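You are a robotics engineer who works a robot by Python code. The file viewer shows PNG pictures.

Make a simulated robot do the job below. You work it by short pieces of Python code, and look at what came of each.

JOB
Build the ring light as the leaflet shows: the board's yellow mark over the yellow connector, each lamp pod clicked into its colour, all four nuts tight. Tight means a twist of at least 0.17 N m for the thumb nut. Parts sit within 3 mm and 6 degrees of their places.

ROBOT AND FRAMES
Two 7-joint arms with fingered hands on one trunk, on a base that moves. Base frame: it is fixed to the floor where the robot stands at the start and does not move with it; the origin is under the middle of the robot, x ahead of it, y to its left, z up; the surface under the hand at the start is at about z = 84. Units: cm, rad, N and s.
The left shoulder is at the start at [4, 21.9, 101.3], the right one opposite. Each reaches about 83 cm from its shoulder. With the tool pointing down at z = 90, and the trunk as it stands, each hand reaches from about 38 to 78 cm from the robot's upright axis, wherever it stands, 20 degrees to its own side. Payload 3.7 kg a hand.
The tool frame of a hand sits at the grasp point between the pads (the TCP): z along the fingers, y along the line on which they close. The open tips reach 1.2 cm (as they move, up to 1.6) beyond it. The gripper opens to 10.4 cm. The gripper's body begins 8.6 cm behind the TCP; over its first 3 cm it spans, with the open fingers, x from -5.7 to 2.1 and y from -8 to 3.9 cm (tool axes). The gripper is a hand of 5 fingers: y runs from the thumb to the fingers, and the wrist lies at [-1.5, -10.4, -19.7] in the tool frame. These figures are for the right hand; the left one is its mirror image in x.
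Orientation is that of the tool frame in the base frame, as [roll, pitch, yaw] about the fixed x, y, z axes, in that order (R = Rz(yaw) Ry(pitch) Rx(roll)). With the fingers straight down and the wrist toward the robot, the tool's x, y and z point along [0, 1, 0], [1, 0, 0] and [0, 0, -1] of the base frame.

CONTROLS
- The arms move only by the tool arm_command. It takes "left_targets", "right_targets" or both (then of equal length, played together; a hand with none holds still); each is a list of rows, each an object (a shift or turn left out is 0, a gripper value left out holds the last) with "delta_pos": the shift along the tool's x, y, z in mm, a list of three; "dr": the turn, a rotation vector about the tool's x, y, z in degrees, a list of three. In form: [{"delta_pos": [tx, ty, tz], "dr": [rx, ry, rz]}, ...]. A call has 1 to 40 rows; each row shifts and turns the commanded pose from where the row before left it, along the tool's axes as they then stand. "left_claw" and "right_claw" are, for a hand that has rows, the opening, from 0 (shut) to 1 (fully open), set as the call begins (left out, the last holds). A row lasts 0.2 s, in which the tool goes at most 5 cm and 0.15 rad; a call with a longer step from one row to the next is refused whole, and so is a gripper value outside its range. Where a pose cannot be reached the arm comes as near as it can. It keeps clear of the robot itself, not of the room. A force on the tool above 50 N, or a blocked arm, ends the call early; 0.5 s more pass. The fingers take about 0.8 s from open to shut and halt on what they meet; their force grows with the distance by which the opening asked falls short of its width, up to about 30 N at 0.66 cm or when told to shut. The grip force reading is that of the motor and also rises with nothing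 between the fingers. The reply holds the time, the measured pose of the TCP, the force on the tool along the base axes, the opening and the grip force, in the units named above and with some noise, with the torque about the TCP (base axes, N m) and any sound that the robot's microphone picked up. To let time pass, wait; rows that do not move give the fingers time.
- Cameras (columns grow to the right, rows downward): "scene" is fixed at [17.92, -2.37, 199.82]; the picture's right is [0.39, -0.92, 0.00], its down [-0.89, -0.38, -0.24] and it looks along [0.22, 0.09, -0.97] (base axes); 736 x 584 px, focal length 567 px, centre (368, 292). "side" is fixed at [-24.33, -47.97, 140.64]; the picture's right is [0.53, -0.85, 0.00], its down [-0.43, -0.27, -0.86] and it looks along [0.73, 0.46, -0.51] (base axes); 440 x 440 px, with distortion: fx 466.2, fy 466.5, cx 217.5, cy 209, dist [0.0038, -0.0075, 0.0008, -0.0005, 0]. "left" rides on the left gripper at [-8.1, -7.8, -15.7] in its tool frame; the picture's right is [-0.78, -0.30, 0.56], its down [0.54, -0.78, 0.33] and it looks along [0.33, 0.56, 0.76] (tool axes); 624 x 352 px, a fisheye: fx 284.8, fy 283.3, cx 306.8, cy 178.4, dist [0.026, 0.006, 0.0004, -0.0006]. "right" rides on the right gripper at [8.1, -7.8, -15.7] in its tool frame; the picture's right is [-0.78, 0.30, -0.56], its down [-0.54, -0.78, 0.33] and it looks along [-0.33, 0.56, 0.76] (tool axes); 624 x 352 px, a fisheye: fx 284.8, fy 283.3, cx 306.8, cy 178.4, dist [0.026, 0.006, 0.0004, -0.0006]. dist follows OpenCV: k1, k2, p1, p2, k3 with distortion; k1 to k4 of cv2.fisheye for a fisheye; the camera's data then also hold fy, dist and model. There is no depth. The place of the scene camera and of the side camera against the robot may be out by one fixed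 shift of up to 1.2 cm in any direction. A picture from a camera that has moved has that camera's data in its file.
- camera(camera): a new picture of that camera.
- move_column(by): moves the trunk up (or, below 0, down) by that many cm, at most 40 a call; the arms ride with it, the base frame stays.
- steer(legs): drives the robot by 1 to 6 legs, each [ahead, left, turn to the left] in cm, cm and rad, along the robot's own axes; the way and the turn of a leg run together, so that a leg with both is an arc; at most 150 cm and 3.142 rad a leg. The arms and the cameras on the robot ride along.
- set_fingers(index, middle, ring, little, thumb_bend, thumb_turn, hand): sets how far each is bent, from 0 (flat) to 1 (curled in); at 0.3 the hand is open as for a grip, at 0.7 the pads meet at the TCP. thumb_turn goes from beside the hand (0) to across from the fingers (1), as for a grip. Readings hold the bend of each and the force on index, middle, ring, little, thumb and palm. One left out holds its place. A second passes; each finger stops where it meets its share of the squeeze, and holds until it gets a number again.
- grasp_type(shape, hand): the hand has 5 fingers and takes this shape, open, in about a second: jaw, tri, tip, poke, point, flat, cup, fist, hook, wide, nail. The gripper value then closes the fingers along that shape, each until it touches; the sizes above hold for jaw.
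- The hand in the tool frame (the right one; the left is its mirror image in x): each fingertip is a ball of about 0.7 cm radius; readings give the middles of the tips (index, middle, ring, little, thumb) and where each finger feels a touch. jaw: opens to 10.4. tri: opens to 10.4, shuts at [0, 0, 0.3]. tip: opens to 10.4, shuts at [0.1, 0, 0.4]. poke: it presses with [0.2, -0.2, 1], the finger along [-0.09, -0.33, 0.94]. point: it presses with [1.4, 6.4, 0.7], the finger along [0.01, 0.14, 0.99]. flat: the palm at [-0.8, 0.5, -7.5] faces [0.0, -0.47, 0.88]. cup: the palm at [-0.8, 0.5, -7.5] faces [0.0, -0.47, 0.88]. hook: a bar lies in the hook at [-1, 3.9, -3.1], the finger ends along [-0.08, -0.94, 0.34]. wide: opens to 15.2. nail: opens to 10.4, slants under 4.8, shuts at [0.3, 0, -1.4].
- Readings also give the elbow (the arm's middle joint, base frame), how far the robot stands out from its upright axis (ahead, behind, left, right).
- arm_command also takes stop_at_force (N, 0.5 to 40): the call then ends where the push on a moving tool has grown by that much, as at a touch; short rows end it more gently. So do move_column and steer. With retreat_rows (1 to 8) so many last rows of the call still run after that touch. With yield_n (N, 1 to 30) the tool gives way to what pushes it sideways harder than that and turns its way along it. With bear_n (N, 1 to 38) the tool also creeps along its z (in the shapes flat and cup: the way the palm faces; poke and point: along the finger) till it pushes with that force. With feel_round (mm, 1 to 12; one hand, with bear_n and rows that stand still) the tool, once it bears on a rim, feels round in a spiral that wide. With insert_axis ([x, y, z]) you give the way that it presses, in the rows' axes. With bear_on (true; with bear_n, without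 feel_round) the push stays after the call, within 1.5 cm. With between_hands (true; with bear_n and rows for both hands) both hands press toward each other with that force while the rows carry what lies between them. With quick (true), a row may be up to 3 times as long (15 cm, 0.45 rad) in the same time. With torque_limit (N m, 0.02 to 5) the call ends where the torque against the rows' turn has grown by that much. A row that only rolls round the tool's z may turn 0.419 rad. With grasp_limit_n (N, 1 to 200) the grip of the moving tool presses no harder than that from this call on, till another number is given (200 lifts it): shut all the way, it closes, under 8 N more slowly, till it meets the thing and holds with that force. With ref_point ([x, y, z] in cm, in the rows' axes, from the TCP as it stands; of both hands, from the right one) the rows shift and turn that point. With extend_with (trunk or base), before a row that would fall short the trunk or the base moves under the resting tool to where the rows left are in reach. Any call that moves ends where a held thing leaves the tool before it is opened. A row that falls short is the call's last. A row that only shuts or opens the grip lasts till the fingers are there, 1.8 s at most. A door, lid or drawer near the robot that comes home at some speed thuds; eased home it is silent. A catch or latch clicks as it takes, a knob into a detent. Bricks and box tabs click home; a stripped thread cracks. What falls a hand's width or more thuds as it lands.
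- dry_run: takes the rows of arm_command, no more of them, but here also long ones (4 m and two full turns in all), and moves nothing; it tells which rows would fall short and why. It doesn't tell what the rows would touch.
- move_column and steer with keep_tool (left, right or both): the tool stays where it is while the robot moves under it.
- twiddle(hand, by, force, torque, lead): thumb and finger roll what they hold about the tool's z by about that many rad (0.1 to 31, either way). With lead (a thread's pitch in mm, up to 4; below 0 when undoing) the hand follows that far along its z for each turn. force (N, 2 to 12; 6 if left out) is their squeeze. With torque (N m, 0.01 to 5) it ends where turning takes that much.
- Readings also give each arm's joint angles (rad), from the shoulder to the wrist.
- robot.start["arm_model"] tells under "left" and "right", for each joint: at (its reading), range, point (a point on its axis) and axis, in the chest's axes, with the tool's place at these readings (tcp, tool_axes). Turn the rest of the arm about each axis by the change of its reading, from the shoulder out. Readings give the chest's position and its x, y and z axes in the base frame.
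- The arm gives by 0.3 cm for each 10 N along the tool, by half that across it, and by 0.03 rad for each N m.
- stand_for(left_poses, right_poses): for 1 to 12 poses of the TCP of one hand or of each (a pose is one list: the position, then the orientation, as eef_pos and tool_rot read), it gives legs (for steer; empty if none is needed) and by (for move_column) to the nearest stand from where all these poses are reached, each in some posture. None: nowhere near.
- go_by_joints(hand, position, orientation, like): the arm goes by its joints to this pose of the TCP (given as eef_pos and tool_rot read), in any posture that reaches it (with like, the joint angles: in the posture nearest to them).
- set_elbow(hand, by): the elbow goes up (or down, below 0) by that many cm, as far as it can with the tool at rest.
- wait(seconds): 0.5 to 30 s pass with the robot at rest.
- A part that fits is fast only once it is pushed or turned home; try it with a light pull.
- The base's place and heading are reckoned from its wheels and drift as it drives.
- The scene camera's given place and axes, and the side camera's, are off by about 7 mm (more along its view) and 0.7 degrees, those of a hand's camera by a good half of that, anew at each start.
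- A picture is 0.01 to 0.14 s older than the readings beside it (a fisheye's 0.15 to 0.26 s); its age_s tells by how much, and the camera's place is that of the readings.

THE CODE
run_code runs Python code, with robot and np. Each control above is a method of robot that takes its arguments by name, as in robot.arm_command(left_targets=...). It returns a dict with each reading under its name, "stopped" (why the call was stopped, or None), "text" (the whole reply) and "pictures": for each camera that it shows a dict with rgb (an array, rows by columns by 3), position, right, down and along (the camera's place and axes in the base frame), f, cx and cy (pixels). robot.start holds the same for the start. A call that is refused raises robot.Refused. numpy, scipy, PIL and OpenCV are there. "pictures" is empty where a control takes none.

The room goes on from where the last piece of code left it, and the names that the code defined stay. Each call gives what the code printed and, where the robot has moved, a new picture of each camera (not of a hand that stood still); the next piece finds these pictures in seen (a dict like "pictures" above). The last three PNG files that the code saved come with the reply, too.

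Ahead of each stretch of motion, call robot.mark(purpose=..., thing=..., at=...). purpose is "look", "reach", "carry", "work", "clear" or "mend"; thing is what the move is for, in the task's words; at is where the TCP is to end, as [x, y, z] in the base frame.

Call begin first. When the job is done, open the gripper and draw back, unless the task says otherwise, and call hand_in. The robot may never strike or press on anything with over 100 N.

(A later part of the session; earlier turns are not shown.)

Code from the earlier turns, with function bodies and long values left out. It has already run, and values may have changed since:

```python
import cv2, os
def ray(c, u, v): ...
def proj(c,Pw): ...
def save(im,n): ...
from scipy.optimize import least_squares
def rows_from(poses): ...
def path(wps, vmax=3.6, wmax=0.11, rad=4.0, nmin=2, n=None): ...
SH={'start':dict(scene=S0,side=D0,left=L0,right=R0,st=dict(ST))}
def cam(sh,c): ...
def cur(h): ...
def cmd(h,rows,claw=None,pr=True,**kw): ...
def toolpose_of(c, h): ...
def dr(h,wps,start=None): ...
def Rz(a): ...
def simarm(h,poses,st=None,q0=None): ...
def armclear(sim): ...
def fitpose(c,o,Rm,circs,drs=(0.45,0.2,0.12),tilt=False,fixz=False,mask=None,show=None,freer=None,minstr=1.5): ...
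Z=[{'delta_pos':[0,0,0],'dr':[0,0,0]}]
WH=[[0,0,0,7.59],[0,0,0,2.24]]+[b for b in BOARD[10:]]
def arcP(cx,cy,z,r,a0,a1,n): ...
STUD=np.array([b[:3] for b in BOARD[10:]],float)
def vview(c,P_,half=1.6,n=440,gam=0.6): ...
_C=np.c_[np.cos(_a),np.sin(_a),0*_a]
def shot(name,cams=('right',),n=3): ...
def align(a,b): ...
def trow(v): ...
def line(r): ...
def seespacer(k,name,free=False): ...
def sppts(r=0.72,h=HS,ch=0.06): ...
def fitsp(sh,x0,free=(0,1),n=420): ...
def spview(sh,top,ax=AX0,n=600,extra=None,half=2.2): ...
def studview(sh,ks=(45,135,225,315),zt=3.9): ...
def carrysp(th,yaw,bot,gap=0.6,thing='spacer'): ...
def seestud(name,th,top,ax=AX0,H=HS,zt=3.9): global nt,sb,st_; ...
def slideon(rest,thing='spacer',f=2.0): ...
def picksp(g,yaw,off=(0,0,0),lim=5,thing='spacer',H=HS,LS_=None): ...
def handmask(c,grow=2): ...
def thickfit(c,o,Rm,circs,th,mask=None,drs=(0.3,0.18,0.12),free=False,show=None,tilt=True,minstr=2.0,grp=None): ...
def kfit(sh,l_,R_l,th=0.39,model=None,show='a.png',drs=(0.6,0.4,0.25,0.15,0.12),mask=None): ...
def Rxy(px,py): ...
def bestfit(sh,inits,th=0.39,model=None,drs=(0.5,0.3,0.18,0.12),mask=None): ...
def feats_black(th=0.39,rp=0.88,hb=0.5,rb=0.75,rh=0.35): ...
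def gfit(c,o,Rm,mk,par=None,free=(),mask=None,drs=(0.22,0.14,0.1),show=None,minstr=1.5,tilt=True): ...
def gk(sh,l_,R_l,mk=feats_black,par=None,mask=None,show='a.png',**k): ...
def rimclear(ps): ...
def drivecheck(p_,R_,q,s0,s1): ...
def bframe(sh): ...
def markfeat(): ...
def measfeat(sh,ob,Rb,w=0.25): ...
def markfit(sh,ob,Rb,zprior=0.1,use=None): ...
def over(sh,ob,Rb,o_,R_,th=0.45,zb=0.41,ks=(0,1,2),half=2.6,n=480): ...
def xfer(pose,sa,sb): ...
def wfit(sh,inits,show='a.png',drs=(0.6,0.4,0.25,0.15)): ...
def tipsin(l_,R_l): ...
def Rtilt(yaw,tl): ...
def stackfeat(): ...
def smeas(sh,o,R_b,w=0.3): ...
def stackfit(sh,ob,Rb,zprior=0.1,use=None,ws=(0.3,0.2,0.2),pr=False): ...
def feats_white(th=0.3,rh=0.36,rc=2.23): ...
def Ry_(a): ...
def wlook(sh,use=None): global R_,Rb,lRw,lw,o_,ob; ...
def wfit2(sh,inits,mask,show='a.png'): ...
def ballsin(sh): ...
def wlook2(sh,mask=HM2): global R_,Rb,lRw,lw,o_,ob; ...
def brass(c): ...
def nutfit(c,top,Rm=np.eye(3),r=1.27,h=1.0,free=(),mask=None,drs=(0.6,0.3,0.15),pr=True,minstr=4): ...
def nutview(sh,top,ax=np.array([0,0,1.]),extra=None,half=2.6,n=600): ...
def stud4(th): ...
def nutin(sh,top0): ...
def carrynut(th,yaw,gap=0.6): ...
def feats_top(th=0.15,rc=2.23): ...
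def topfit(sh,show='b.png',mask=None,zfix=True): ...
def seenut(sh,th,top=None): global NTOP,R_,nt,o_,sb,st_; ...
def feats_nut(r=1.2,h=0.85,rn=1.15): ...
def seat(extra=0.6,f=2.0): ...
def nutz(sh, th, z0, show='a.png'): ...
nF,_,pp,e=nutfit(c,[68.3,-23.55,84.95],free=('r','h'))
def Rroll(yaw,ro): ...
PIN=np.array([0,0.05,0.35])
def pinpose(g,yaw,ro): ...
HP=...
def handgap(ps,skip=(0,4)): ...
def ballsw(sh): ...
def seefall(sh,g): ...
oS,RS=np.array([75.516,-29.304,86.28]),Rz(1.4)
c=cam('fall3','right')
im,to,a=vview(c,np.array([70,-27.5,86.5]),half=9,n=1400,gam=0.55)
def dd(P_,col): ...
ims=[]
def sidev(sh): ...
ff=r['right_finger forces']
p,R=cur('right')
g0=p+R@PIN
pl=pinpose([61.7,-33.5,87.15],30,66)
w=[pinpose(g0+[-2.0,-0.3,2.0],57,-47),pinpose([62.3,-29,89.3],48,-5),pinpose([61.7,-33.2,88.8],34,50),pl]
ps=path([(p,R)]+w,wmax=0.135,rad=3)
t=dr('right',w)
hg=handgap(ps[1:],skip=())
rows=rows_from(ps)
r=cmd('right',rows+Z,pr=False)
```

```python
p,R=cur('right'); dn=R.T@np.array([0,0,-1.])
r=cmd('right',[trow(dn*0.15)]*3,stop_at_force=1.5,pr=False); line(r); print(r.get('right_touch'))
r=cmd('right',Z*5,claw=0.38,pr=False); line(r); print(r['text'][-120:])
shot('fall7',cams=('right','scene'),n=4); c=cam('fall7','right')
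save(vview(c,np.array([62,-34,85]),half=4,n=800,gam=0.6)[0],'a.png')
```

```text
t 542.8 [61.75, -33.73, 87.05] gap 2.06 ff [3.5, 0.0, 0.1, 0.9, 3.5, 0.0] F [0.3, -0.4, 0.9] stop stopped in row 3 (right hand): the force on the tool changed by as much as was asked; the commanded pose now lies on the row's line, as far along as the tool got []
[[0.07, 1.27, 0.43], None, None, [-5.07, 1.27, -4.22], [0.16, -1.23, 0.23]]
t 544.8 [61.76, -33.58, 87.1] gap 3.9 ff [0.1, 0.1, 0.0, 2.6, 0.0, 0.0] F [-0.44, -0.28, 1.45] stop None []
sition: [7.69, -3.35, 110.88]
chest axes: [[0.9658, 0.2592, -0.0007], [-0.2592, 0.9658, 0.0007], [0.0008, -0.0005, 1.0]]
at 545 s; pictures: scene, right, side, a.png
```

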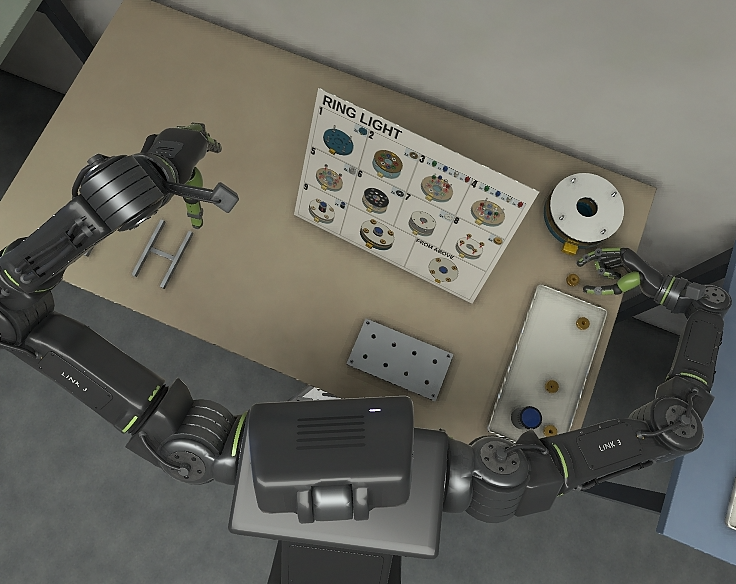

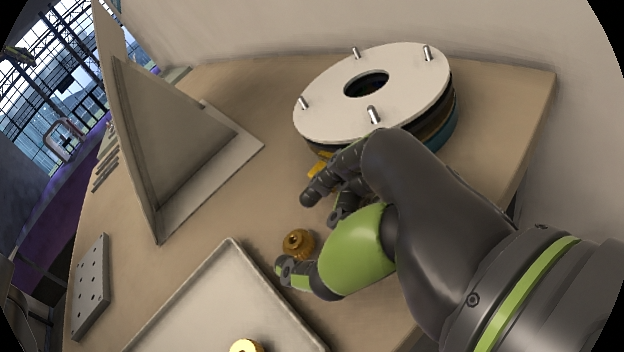

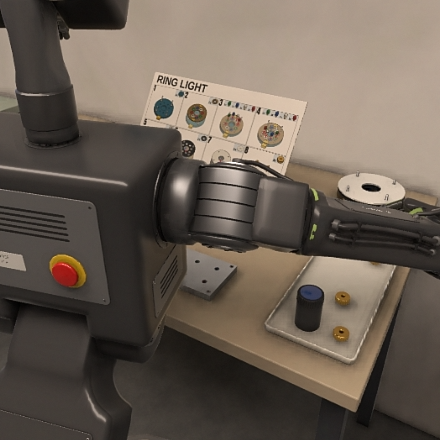

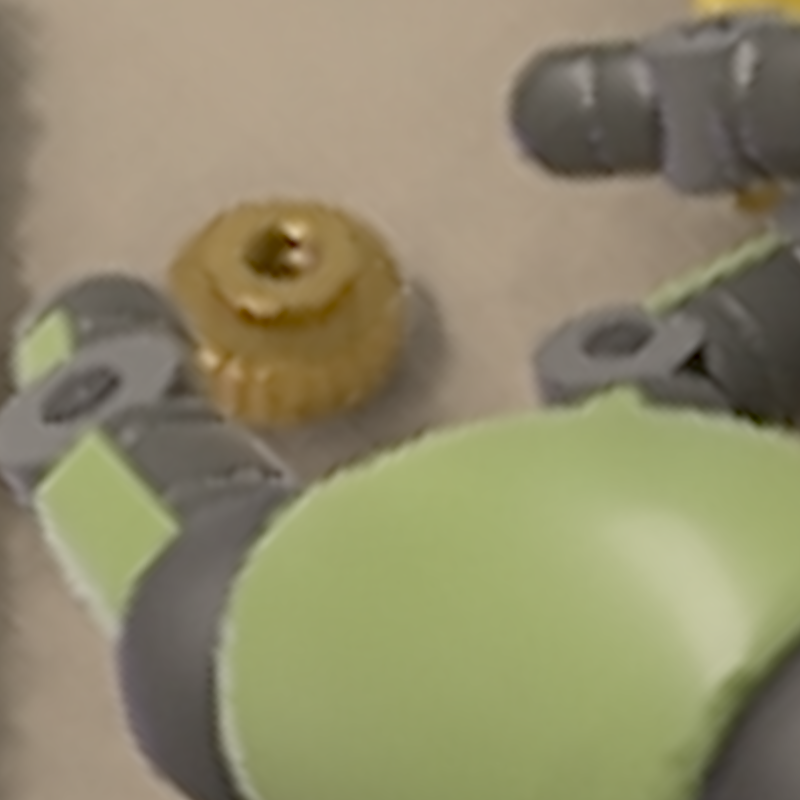

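```python
HP=np.vstack([HP,[[-4.45,1.3,-4.6,0.8]]])
c=cam('fall7','right'); m=np.zeros((352,624),np.uint8); cv2.fillPoly(m,[np.array([[270,255],[300,256],[325,262],[330,300],[270,290]])],1)
nG,_,pp,e=nutfit(c,[60.6,-33.3,84.9],r=1.213,h=0.88,mask=m>0,drs=(0.9,0.5,0.25,0.15))
cs=cam('fall7','scene'); o1,_,_=fitpose(cs,[76.5,-27.2,88.75],Rz(1.5),WH[:2],fixz=True,drs=(0.9,0.5,0.2)); d=ray(cs,np.array([573.]),np.array([279.]))[0]; g=cs['position']+d*(85.2-cs['position'][2])/d[2]; print('by scene',g-o1+[75.5,-29.3,88.75])
p,R=cur('right')
for yaw in (55,65,75):
    print(yaw,handgap([pinpose(nG+[0,0,-0.05],yaw,-45)]),dr('right',[pinpose(nG+[0,0,4],45,20),pinpose(nG+[0,0,2],yaw,-45),pinpose(nG,yaw,-45)]))
for yaw in (40,48):
    print('edge',yaw,handgap([pinpose([62,-33.5,85.25],yaw,45)]),handgap([pinpose([62,-33.5,85.25],yaw,-45)]),dr('right',[pinpose([62,-33.5,85.25],yaw,45),pinpose([62,-33.5,85.25],yaw,-45)]))
```

```text
nut [ 60.959 -32.183  84.9  ] r 1.213 h 0.88 med 0.019 38
by scene [ 60.961 -32.473  85.2  ]
55 {'table': 1.0, 'stack': 4.7, 'studs': 8.5, 'conn': 2.8, 'tray': -0.0, 'leaf': 10.5} every row is in reach
65 {'table': 1.0, 'stack': 5.1, 'studs': 8.9, 'conn': 3.2, 'tray': 0.3, 'leaf': 11.2} every row is in reach
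75 {'table': 1.0, 'stack': 5.5, 'studs': 9.3, 'conn': 3.6, 'tray': 0.8, 'leaf': 12.1} every row is in reach
edge 40 {'table': 0.8, 'stack': 0.7, 'studs': 2.3, 'conn': 0.9, 'tray': 1.9, 'leaf': 20.9} {'table': 1.4, 'stack': 3.3, 'studs': 6.4, 'conn': 1.4, 'tray': 0.6, 'leaf': 10.2} every row is in reach
edge 48 {'table': 0.8, 'stack': 0.7, 'studs': 1.8, 'conn': 0.7, 'tray': 2.2, 'leaf': 20.6} {'table': 1.4, 'stack': 3.7, 'studs': 6.7, 'conn': 1.7, 'tray': 0.8, 'leaf': 11.6} every row is in reach
at 545 s; pictures: scene, side
```

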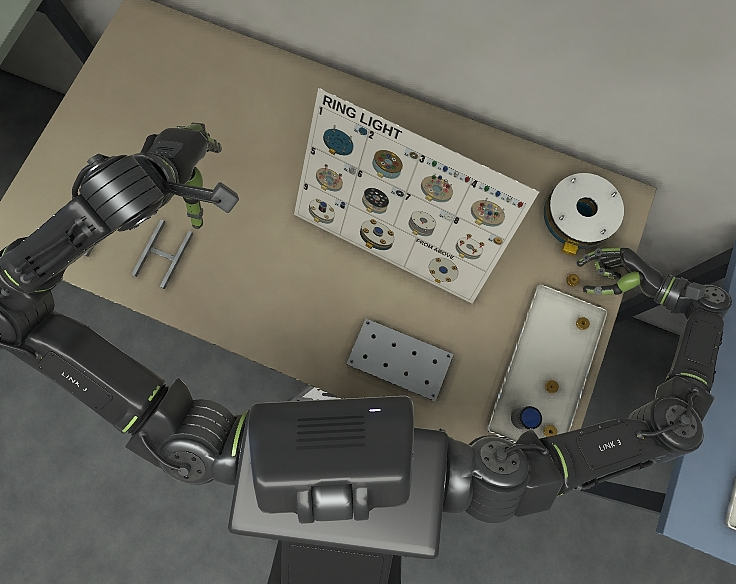

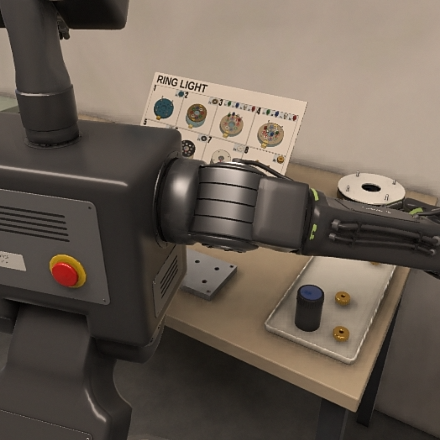

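```python
nG=np.array([60.96,-32.3,84.9]); p,R=cur('right'); g0=p+R@PIN; pk=pinpose(nG+[0,0,1.9],75,-44)
w=[pinpose(g0+[0,0,1.5],33,58),pinpose(nG+[0,0,3.6],52,5),pk]
ps=path([(p,R)]+w,wmax=0.135,rad=3); t=dr('right',w); hg=handgap(ps[2:],skip=()); print(len(ps),hg,t)
assert t.startswith('every') and hg['leaf']>3 and hg['stack']>0.5 and hg['tray']>0.5
robot.mark(purpose='mend',thing='fallen thumb nut',at=[float(v) for v in pk[0]])
r=cmd('right',rows_from(ps)+Z*2,claw=0.35,pr=False); line(r)
c=seefall('fall8',nG); nG2,_,_,_=nutfit(c,nG,r=1.213,h=0.9); print(c['position'])
```

```text
19 {'table': 1.9, 'stack': 1.6, 'studs': 3.0, 'conn': 2.7, 'tray': 2.2, 'leaf': 12.0} every row is in reach
t 550.0 [60.82, -32.55, 86.9] gap 3.63 ff [0.1, 0.0, 0.0, 0.1, 0.0, 0.0] F [0.11, -0.11, -0.04] stop None []
balls [[ 61.874 -30.176  86.58 ]
 [ 60.492 -35.045  86.589]] [ 0.223 -0.31   1.684]
nut [ 61.441 -32.168  84.9  ] r 1.213 h 0.90 med 0.047 47
[ 42.337 -35.846  92.877]
at 550 s; pictures: scene, right, side, a.png
```

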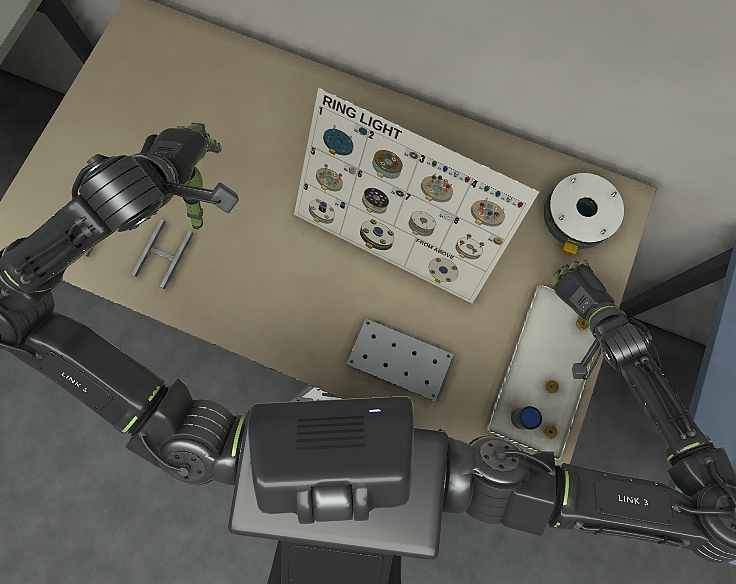

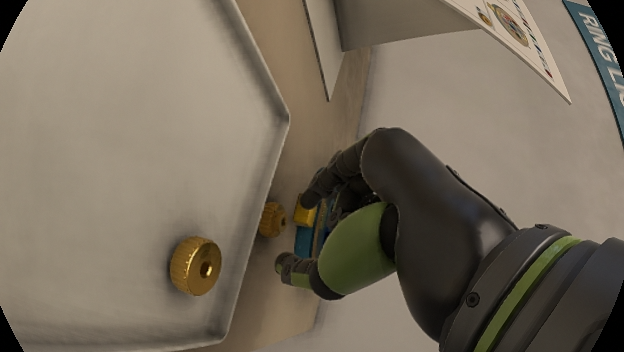

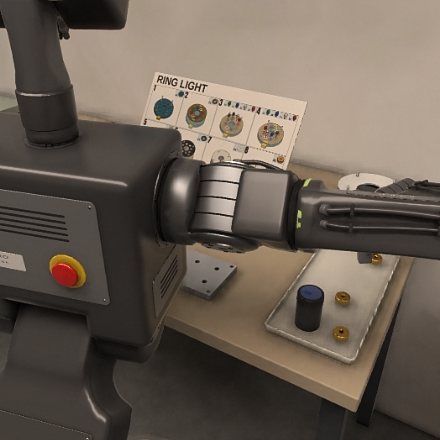

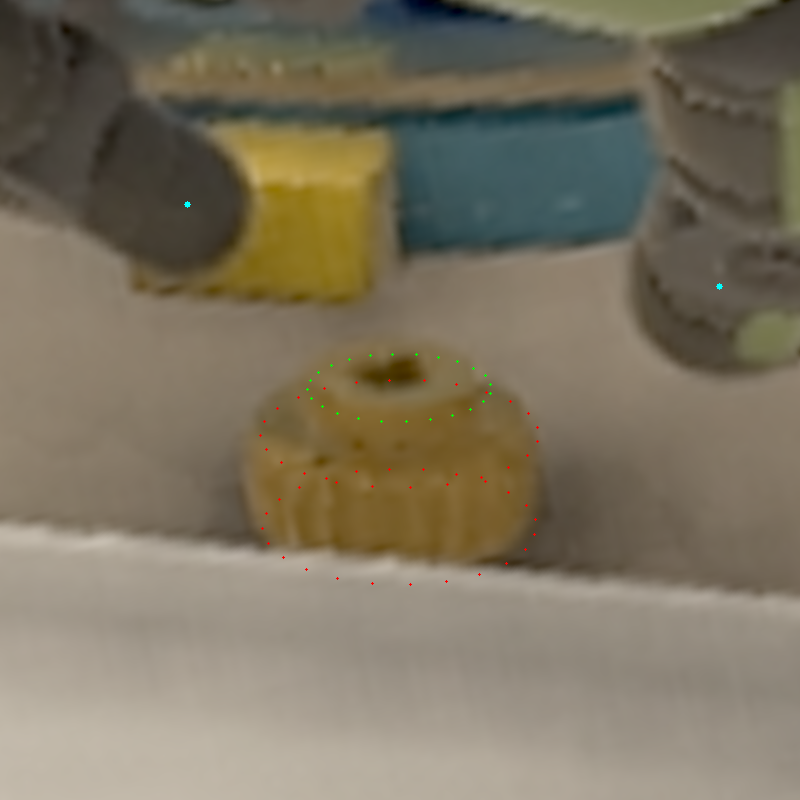

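```python
nG=np.array([61.07,-32.2,84.95]); pc,Rc,B=ballsw('fall8'); e_=nG-B.mean(0); e_[2]=0
dn=Rc.T@np.array([0,0,-1.]); d0=Rc.T@e_
rows=[trow(d0*0.6+dn*0.3),trow(d0*0.4+dn*0.45),trow(dn*0.45),trow(dn*0.25)]+[trow(dn*0.13)]*3+Z*2
r=cmd('right',rows,stop_at_force=1.8,pr=False); line(r); print(r['right_fingertips'],r.get('right_touch'))
c=seefall('fall9',nG)
```

```text
t 552.0 [60.8, -32.04, 85.06] gap 3.68 ff [0.4, 0.0, 0.0, 0.0, 0.8, 0.0] F [-0.16, 0.46, 1.33] stop None []
[[-0.01, 2.47, 0.39], [-0.88, -0.48, -4.73], [-2.48, -0.71, -5.55], [-3.6, -0.86, -6.19], [0.05, -2.59, 0.3]] [None, None, None, None, [0.36, -2.95, 1.09]]
balls [[ 61.726 -29.699  84.84 ]
 [ 60.354 -34.57   84.856]] [-0.03   0.065 -0.102]
at 552 s; pictures: scene, right, side, a.png
```

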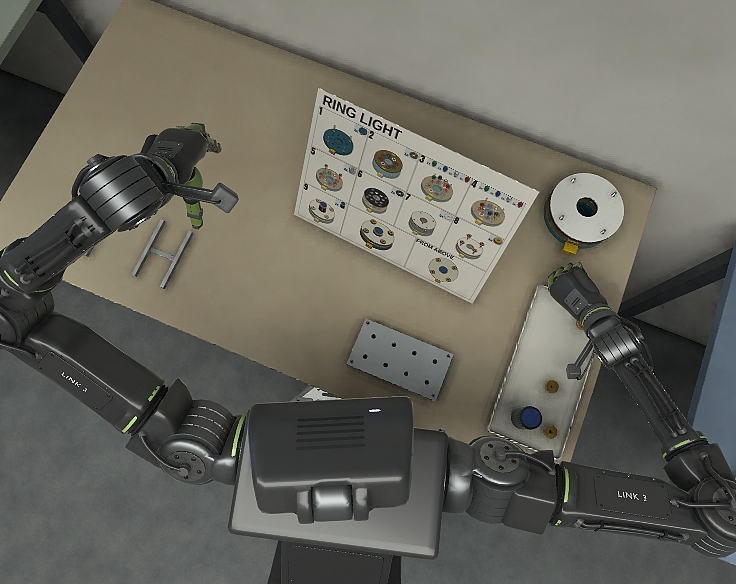

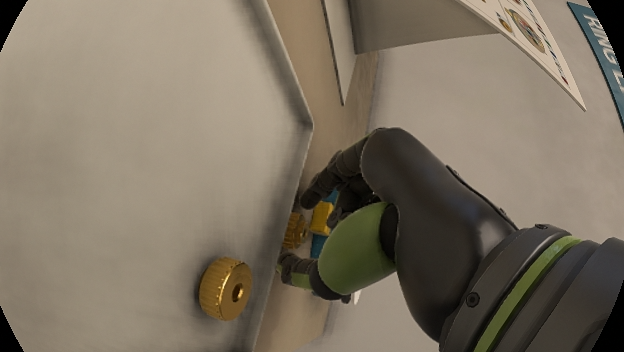

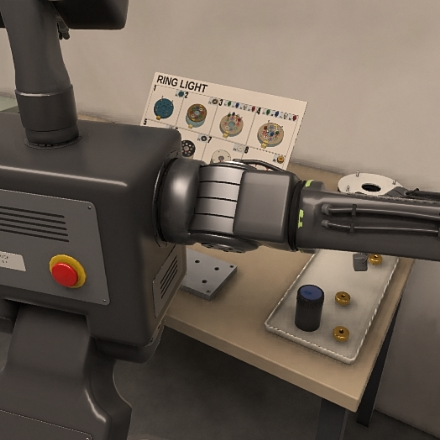

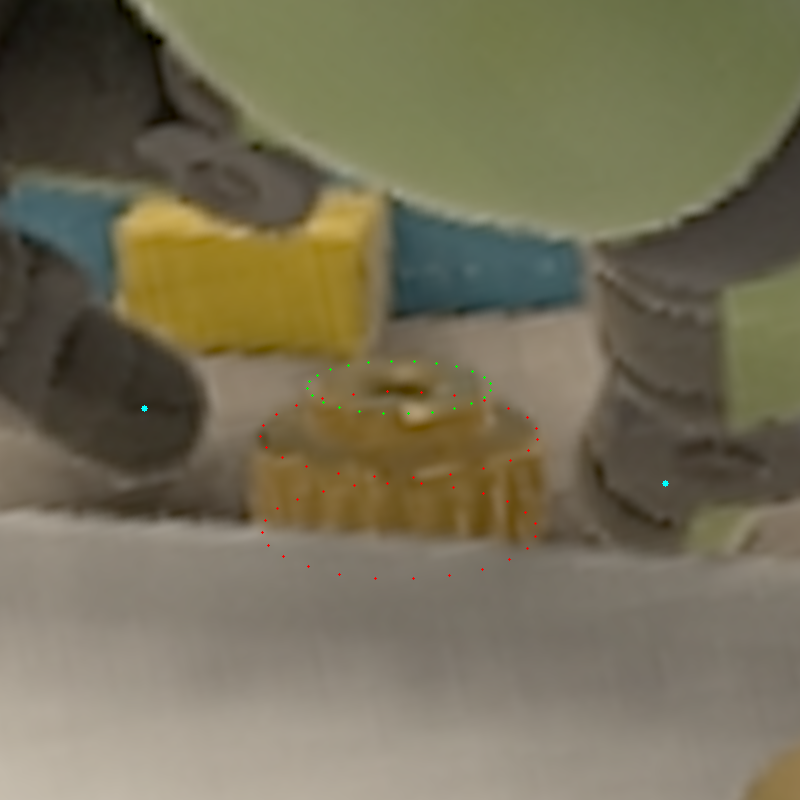

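```python
r=cmd('right',Z*5,claw=0.0,grasp_limit_n=4,pr=False); line(r); print(r['right_fingertips'],r.get('right_touch'))
ff=r['right_finger forces']; assert ff[0]>2 and ff[4]>2 and r['right_finger_gap']>1.5
p,R=cur('right'); g0=p+R@PIN; EG=np.array([61.8,-34.0,85.27]); pl=pinpose(EG+[0,0,0.45],46,47)
w=[pinpose(g0+[0,0,1.2],73,-40),pinpose([61.5,-33.4,86.6],58,5),pl]
ps=path([(p,R)]+w,wmax=0.135,rad=3); t=dr('right',w); hg=handgap(ps[2:]); print(len(ps),hg,t)
assert t.startswith('every') and hg['stack']>0.5 and hg['tray']>0.5
robot.mark(purpose='mend',thing='fallen thumb nut',at=[float(v) for v in pl[0]])
r=cmd('right',rows_from(ps)+Z,pr=False); line(r); print(r['right_fingertips'],r.get('right_touch'))
ff=r['right_finger forces']; assert ff[0]>2 and ff[4]>2
p,R=cur('right'); dn=R.T@np.array([0,0,-1.])
r=cmd('right',[trow(dn*0.12)]*5+Z,stop_at_force=1.2,pr=False); line(r); print(r.get('right_touch'))
shot('fall10',cams=('right','scene'),n=3); save(sidev('fall10'),'a.png')
```

```text
t 553.5 [60.75, -32.07, 85.1] gap 1.74 ff [6.1, 0.0, 0.0, 0.0, 3.9, 0.0] F [0.08, 0.45, 1.45] stop None []
[[0.06, 1.57, 0.47], [-0.84, -0.45, -5.16], [-2.49, -0.65, -5.96], [-3.59, -0.69, -6.59], [-0.05, -1.94, 0.26]] [[0.19, 1.3, 0.63], None, None, None, [-0.08, -1.35, 0.41]]
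16 {'table': 1.0, 'stack': 1.0, 'studs': 2.3, 'conn': 1.4, 'tray': 1.7, 'leaf': 12.0} every row is in reach
t 557.5 [61.95, -34.21, 85.97] gap 1.56 ff [3.9, 0.0, 0.0, 0.0, 3.9, 0.0] F [0.0, 0.3, -0.8] stop None []
[[0.12, 1.54, 0.55], [-0.91, -0.34, -5.24], [-2.49, -0.65, -5.96], [-3.59, -0.69, -6.59], [-0.03, -1.97, 0.26]] [[0.13, 1.1, 0.42], None, None, None, [-0.18, -1.31, 0.42]]
t 559.2 [61.9, -34.14, 85.54] gap 1.56 ff [4.1, 0.1, 0.0, 0.0, 4.0, 0.0] F [-0.3, 0.7, -1.5] stop stopped in row 6 (right hand): the force on the tool changed by as much as was asked; the commanded pose now lies on the row's line, as far along as the tool got []
[[0.03, 1.05, 0.42], None, None, None, [-0.11, -1.29, 0.39]]
at 559 s; pictures: scene, right, side, a.png
```

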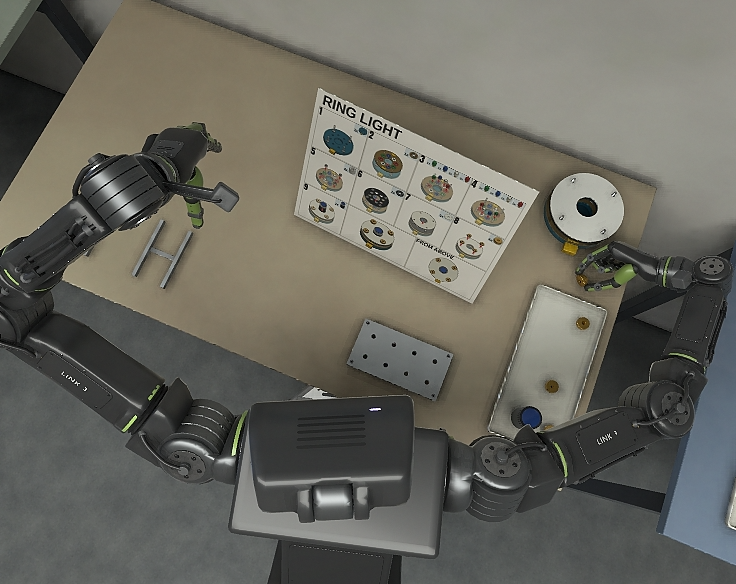

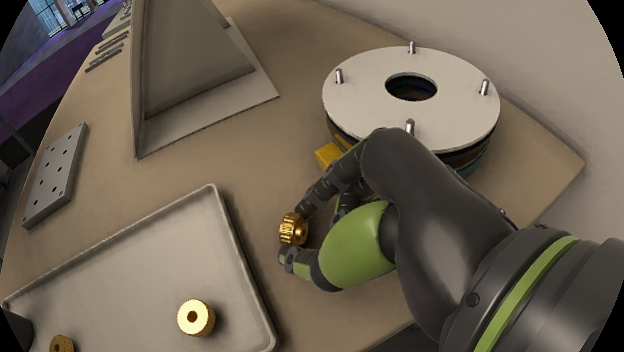

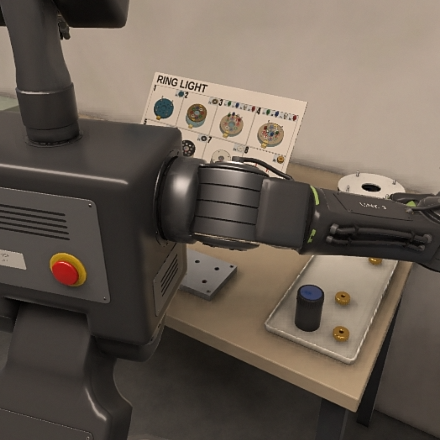

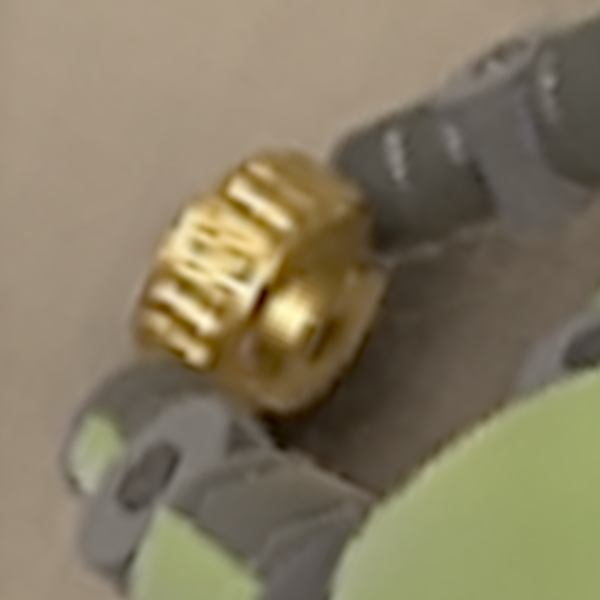

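```python
r=cmd('right',Z*3,pr=False); line(r); fz=r['right_mean force'][2]
if fz<0.1:
    r=cmd('right',[trow(dn*0.06)]*2+Z*3,pr=False); line(r); print(r.get('right_touch'))
r=cmd('right',Z*4,claw=0.34,pr=False); line(r); print(r.get('right_touch'))
shot('fall11',cams=('right','scene'),n=3); save(sidev('fall11'),'a.png')
```

```text
t 559.8 [61.9, -34.15, 85.54] gap 1.56 ff [4.0, 0.0, 0.0, 0.1, 3.8, 0.1] F [0.01, 0.12, -0.63] stop None []
t 560.9 [61.92, -34.2, 85.43] gap 1.56 ff [3.7, 0.0, 0.0, 0.1, 4.3, 0.1] F [0.21, -0.37, 1.93] stop None []
[[0.08, 1.1, 0.4], None, None, None, [-0.02, -1.28, 0.35]]
t 562.5 [61.8, -34.12, 85.39] gap 3.38 ff [0.0, 0.0, 0.0, 0.0, 0.0, 0.0] F [-0.24, -0.2, 0.63] stop None []
None
at 563 s; pictures: scene, right, side, a.png
```

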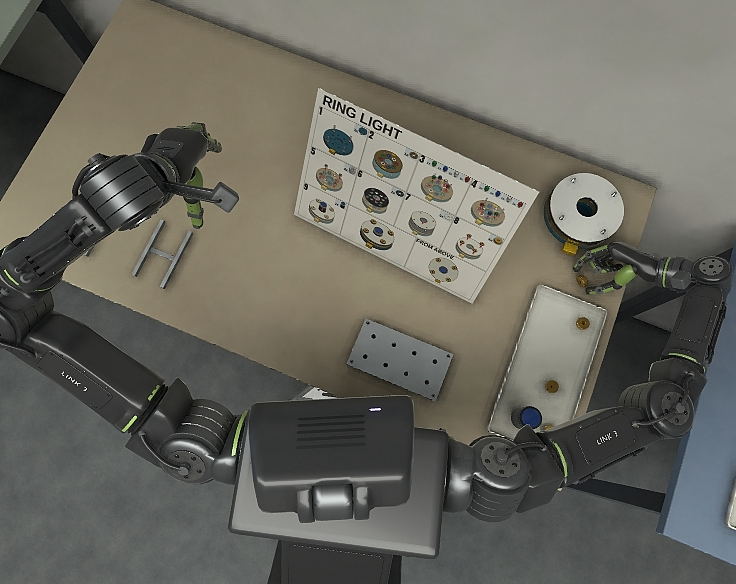

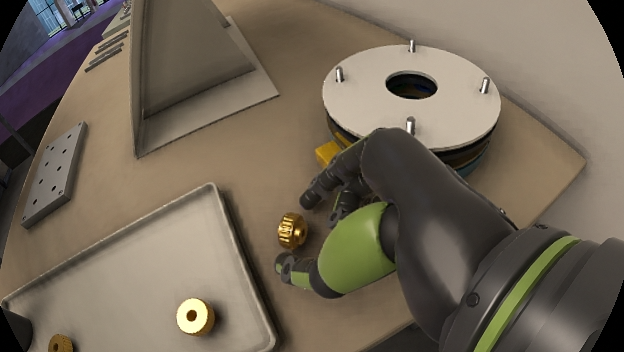

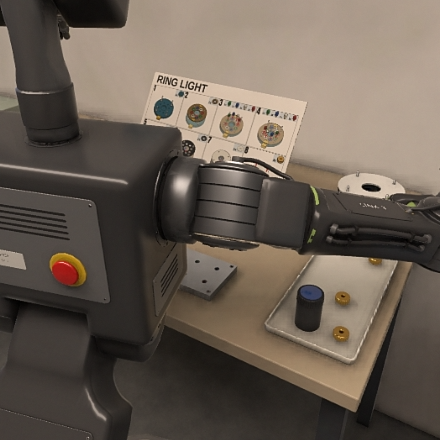

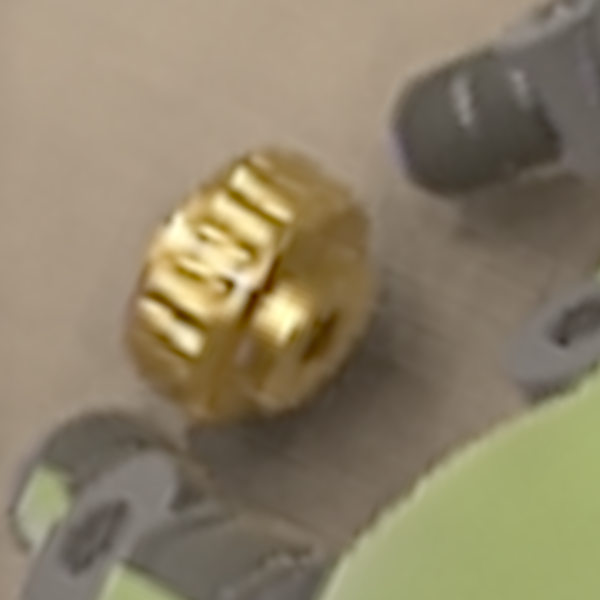

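```python
c=cam('fall11','right'); pc,Rc,B=ballsw('fall11'); ax=np.array([np.cos(np.radians(136)),np.sin(np.radians(136)),0]); Rn=align(np.array([0,0,1.]),ax)
def edgefit(sh,top,ax):
    c=cam(sh,'right'); q=brass(c); top=np.array(top,float); a0=np.arctan2(ax[1],ax[0])
    uv0=proj(c,top-ax*0.55); th=np.linspace(0,2*np.pi,48,endpoint=False); rr=np.linspace(6,26,81)
    U=(uv0[None,None]+rr[None,:,None]*np.stack([np.cos(th),np.sin(th)],1)[:,None]).astype(np.float32)
    pr=cv2.remap(q['f32'][...,0].copy(),U[...,0],U[...,1],cv2.INTER_CUBIC); bg=np.median(pr[:,-12:]); lv=bg+0.5*(np.percentile(pr[:,:12],60)-bg)
    k=np.array([np.where(p_>lv)[0].max() if (p_>lv).any() else 0 for p_ in pr]); e=U[np.arange(48),k][(k>4)&(k<76)]; d=ray(c,e[:,0],e[:,1])
    def res(x):
        a=np.array([np.cos(a0+x[2]),np.sin(a0+x[2]),0]); RR=align(np.array([0,0,1.]),a); t_=top+[x[0],x[1],0]; pc=RR.T@(c['position']-t_); dl=d@RR
        return np.min([np.linalg.norm(pc[:2]+dl[:,:2]*((-z_-pc[2])/dl[:,2])[:,None],axis=1)-(1.23 if z_<0.881 else 0.8) for z_ in np.r_[np.linspace(0,0.88,23),np.linspace(0.9,1.3,11)]],0)
    s_=least_squares(res,np.zeros(3),loss='cauchy',f_scale=0.05); x=s_.x; a=np.array([np.cos(a0+x[2]),np.sin(a0+x[2]),0]); t_=top+[x[0],x[1],0]
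    print('flat face',t_,'axis %.1f'%np.degrees(a0+x[2]),'med %.3f'%np.median(np.abs(s_.fun)),len(e))
    im,to,_=vview(c,t_-a*0.5,half=2.8,n=600,gam=0.6); RR=align(np.array([0,0,1.]),a)
    for z_,r_,col in ((0,1.23,(255,0,0)),(-0.88,1.23,(255,0,0)),(-1.3,0.8,(0,255,0))):
        for u in to((_C[::3]*r_+[0,0,z_])@RR.T+t_): cv2.circle(im,(int(u[0]),int(u[1])),1,col,-1)
    for u in to(ballsw(sh)[2]): cv2.circle(im,(int(u[0]),int(u[1])),3,(0,255,255),-1)
    return t_,a,im
print(B.mean(0)); t_,ax,im=edgefit('fall11',np.r_[B.mean(0)[:2],85.2]+ax*0.8,ax); save(im,'a.png')
p,R=cur('right'); G2=t_-ax*0.42; G2[2]=85.3; yw=np.degrees(np.arctan2(ax[1],ax[0]))-90; print(G2,yw)
w=[pinpose(G2+[0,0,0.35],yw,10),pinpose(G2+[0,0,0.3],yw,-10),pinpose(G2,yw,-42)]
ps=path([(p,R)]+w,wmax=0.135,rad=3); t=dr('right',w); hg=handgap(ps[2:]); print(len(ps),hg,t)
```

```text
[ 61.677 -33.973  84.96 ]
flat face [ 60.969 -33.601  85.2  ] axis 137.8 med 0.056 47
[ 61.28  -33.883  85.3  ] 47.76318589417255
15 {'table': 1.3, 'stack': 1.3, 'studs': 2.8, 'conn': 1.3, 'tray': 0.5, 'leaf': 12.0} every row is in reach
at 563 s; pictures: scene, side, a.png
```

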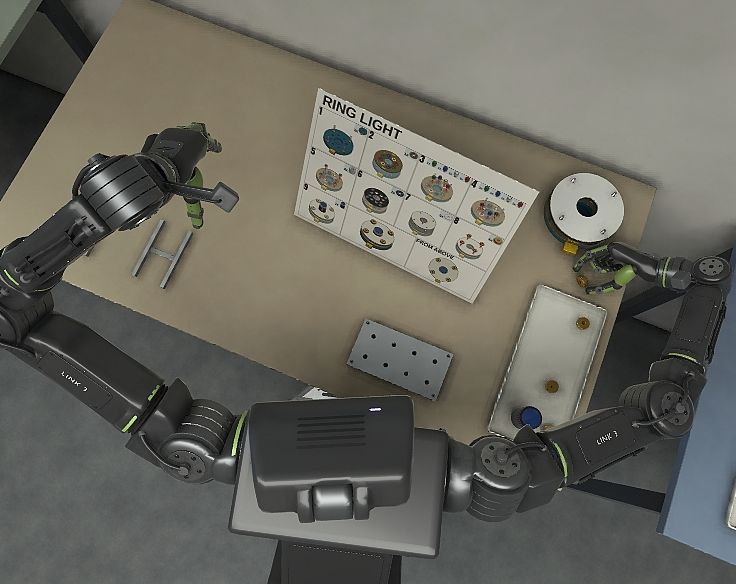

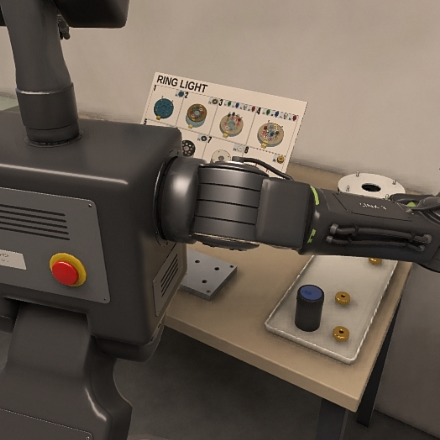

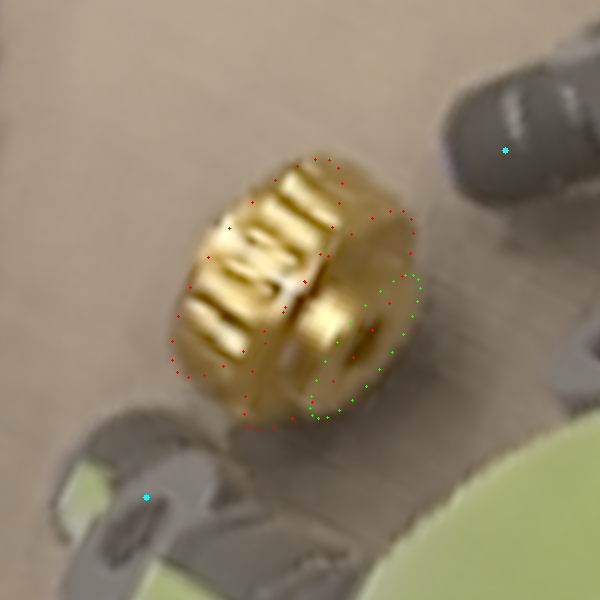

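```python
G2[2]=85.28; w=[pinpose(G2+[0,0,0.35],yw,10),pinpose(G2+[0,0,0.3],yw,-10),pinpose(G2,yw,-38)]
ps=path([(p,R)]+w,wmax=0.135,rad=3); print(handgap(ps[2:]))
robot.mark(purpose='mend',thing='fallen thumb nut',at=[float(v) for v in w[-1][0]])
r=cmd('right',rows_from(ps)+Z*2,claw=0.38,pr=False); line(r); print(r.get('right_touch'))
shot('fall12',n=4); t2,ax2,im=edgefit('fall12',t_,ax); save(im,'a.png'); pc,Rc,B=ballsw('fall12'); print(B,B.mean(0)-G2,B.mean(0)-(t2-0.42*ax2))
```

```text
{'table': 1.2, 'stack': 1.3, 'studs': 2.7, 'conn': 1.3, 'tray': 0.5, 'leaf': 12.3}
t 565.8 [61.2, -33.97, 85.54] gap 3.57 ff [0.0, 0.0, 0.0, 0.0, 0.0, 0.0] F [-0.16, -0.19, -0.24] stop None []
None
flat face [ 60.594 -33.114  85.2  ] axis 127.9 med 0.035 48
[[ 63.145 -31.809  85.122]
 [ 59.366 -35.806  85.298]] [-0.025  0.076 -0.07 ] [ 0.403 -0.362  0.01 ]
at 566 s; pictures: scene, right, side, a.png
```

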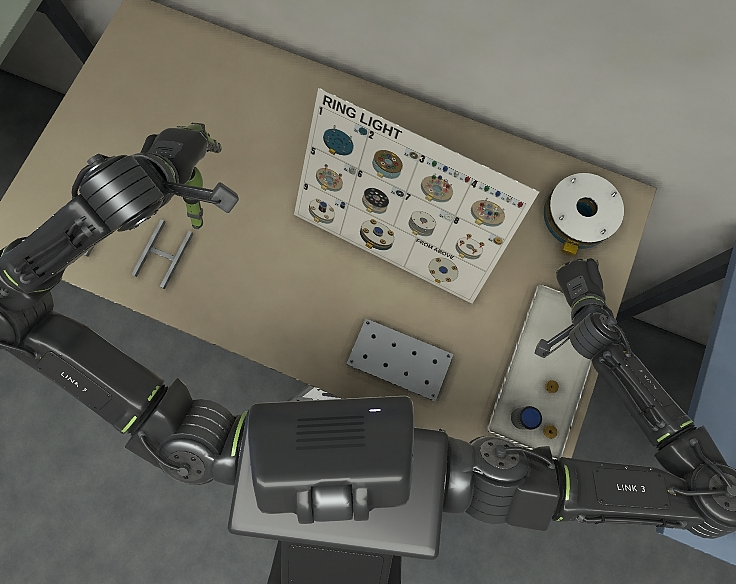

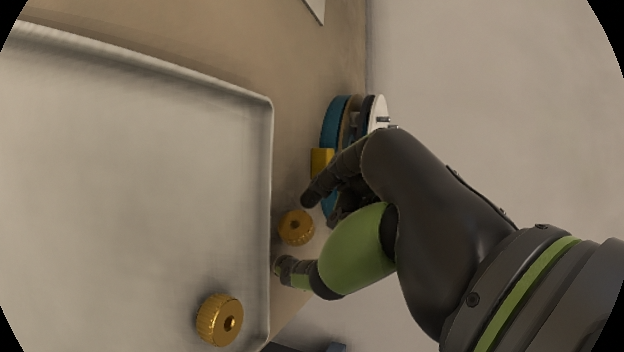

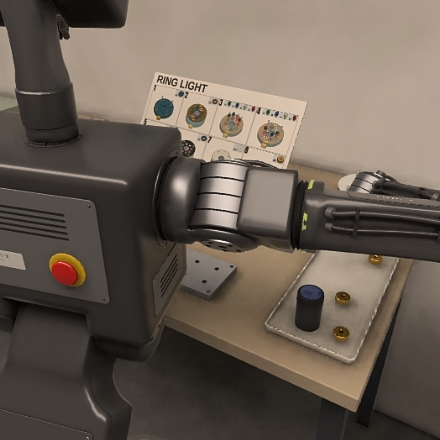

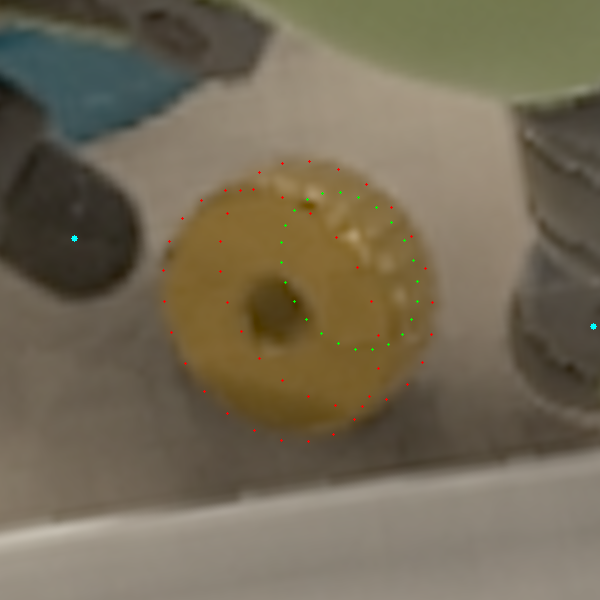

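```python
c=cam('fall12','right'); print(c['position'])
im,to,a=vview(c,np.array([68,-27.5,86]),half=7,n=1200,gam=0.55)
for z_ in (-2.25,-0.65,0,1.72,2.5): dd(arcP(0,0,z_,7.6,80,260,90)[0],(255,0,0))
for y_ in (-1.36,1.36): dd(np.linspace([-9.35,y_,-2.2],[-9.35,y_,-0.6],10),(0,255,0)); dd(np.linspace([-9.35,y_,-0.6],[-7.6,y_,-0.6],10),(0,255,0))
for k in (0,1): dd(_C[::5]*0.3+STUD[k]+[0,0,3.85],(0,255,255))
save(im[100:900],'a.png')
```

```text
[ 43.604 -28.385  93.263]
at 566 s; pictures: a.png
```

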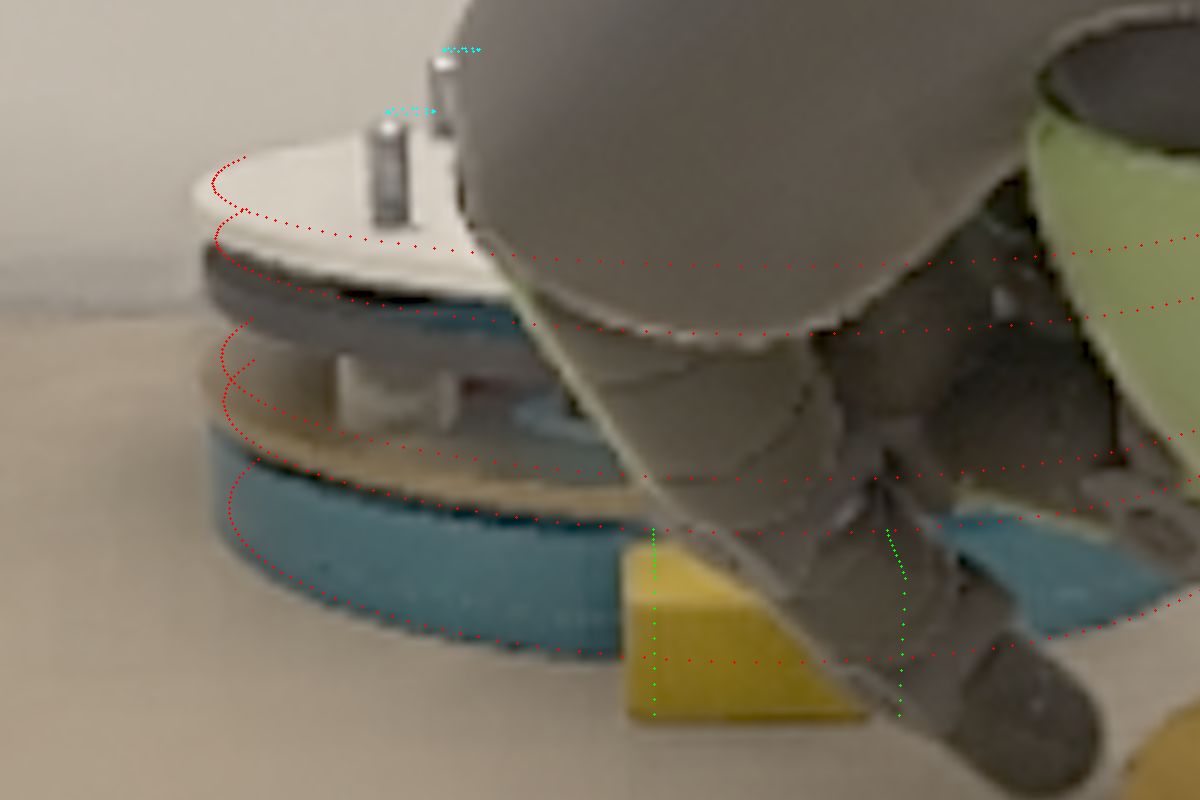

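```python
pc,Rc,B=ballsw('fall12'); d0=Rc.T@(0.3*ax+[0,0.03,-0.03])
r=cmd('right',[trow(d0*0.6),trow(d0*0.4)]+Z,pr=False); line(r)
r=cmd('right',Z*5,claw=0.0,grasp_limit_n=4,pr=False); line(r); print(r['right_fingertips'],r.get('right_touch'))
shot('fall13',n=3); save(sidev('fall13'),'a.png')
```

```text
t 566.5 [61.04, -33.65, 85.55] gap 3.57 ff [0.1, 0.0, 0.0, 0.1, 0.0, 0.1] F [0.3, -0.6, -1.0] stop None []
t 568.3 [61.05, -33.66, 85.52] gap 1.73 ff [4.4, 0.0, 0.0, 0.0, 4.3, 0.0] F [0.02, -0.02, 0.19] stop None []
[[0.09, 1.33, 0.42], [-0.75, -0.3, -5.59], [-2.57, -0.68, -6.11], [-3.66, -0.69, -6.79], [-0.03, -1.94, 0.21]] [[0.09, 0.89, 0.38], None, None, None, [0.1, -1.41, 0.32]]
at 568 s; pictures: scene, right, side, a.png
```

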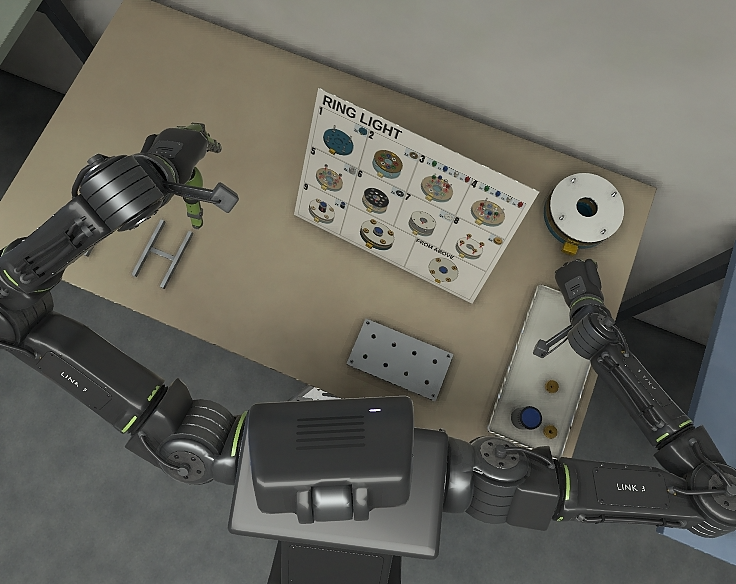

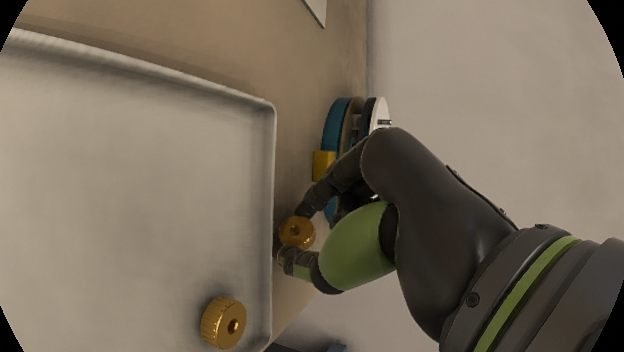

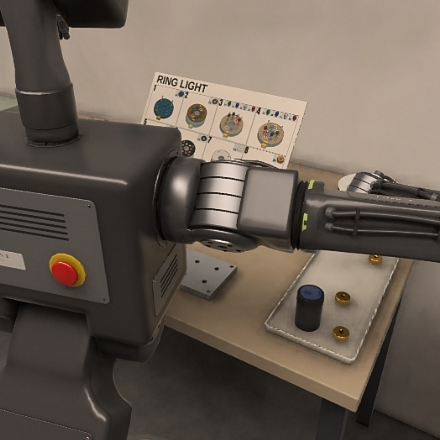

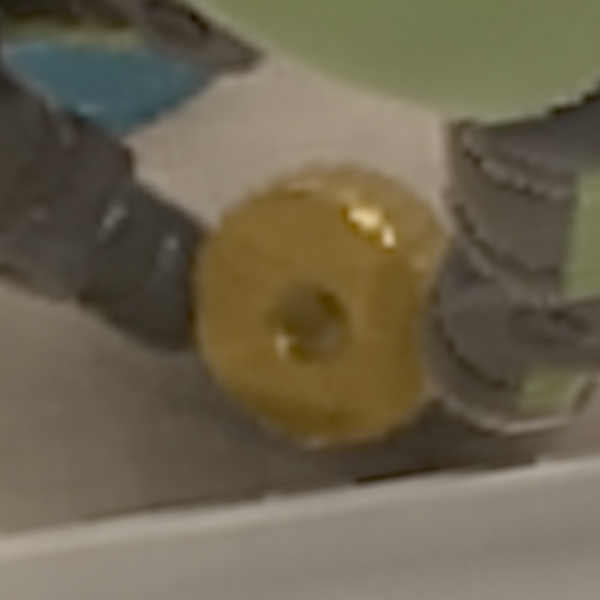

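```python
p,R=cur('right'); g0=p+R@PIN; G3=np.array([61.5,-33.9,85.1])
w=[pinpose(g0+[0.1,0,0.7],yw,-28),pinpose(G3+[0,0,0.9],yw,10),pinpose(G3+[0,0,0.4],yw,40)]
ps=path([(p,R)]+w,wmax=0.135,rad=3); hg=handgap(ps[2:]); print(len(ps),hg)
robot.mark(purpose='mend',thing='fallen thumb nut',at=[float(v) for v in w[-1][0]])
r=cmd('right',rows_from(ps)+Z,pr=False); line(r); print(r.get('right_touch'))
p,R=cur('right'); dn=R.T@np.array([0,0,-1.])
r=cmd('right',[trow(dn*0.12)]*4+Z*2,stop_at_force=2,pr=False); line(r); print(r.get('right_touch'))
shot('fall14',n=3); ims=[sidev('fall14')]
r=cmd('right',Z*4,claw=0.36,pr=False); line(r); print(r.get('right_touch'))
shot('fall15',n=4); ims.append(sidev('fall15')); save(np.hstack(ims),'a.png')
```

```text
14 {'table': 1.6, 'stack': 1.4, 'studs': 2.9, 'conn': 1.4, 'tray': 1.1, 'leaf': 12.7}
t 571.4 [61.39, -34.01, 85.56] gap 1.76 ff [4.0, 0.0, 0.1, 0.0, 4.0, 0.0] F [-0.8, 0.6, -0.8] stop None []
[[0.15, 0.91, 0.43], None, None, None, [0.06, -1.48, 0.3]]
t 572.8 [61.55, -34.03, 85.37] gap 1.64 ff [4.6, 0.0, 0.1, 0.0, 4.3, 0.1] F [-0.22, 0.07, 0.83] stop None []
[[0.17, 0.9, 0.45], None, None, None, [0.15, -1.38, 0.31]]
t 574.6 [61.5, -34.18, 85.22] gap 3.68 ff [0.0, 0.0, 0.0, 0.1, 0.0, 0.0] F [0.14, -0.02, 0.2] stop None []
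None
at 575 s; pictures: scene, right, side, a.png
```

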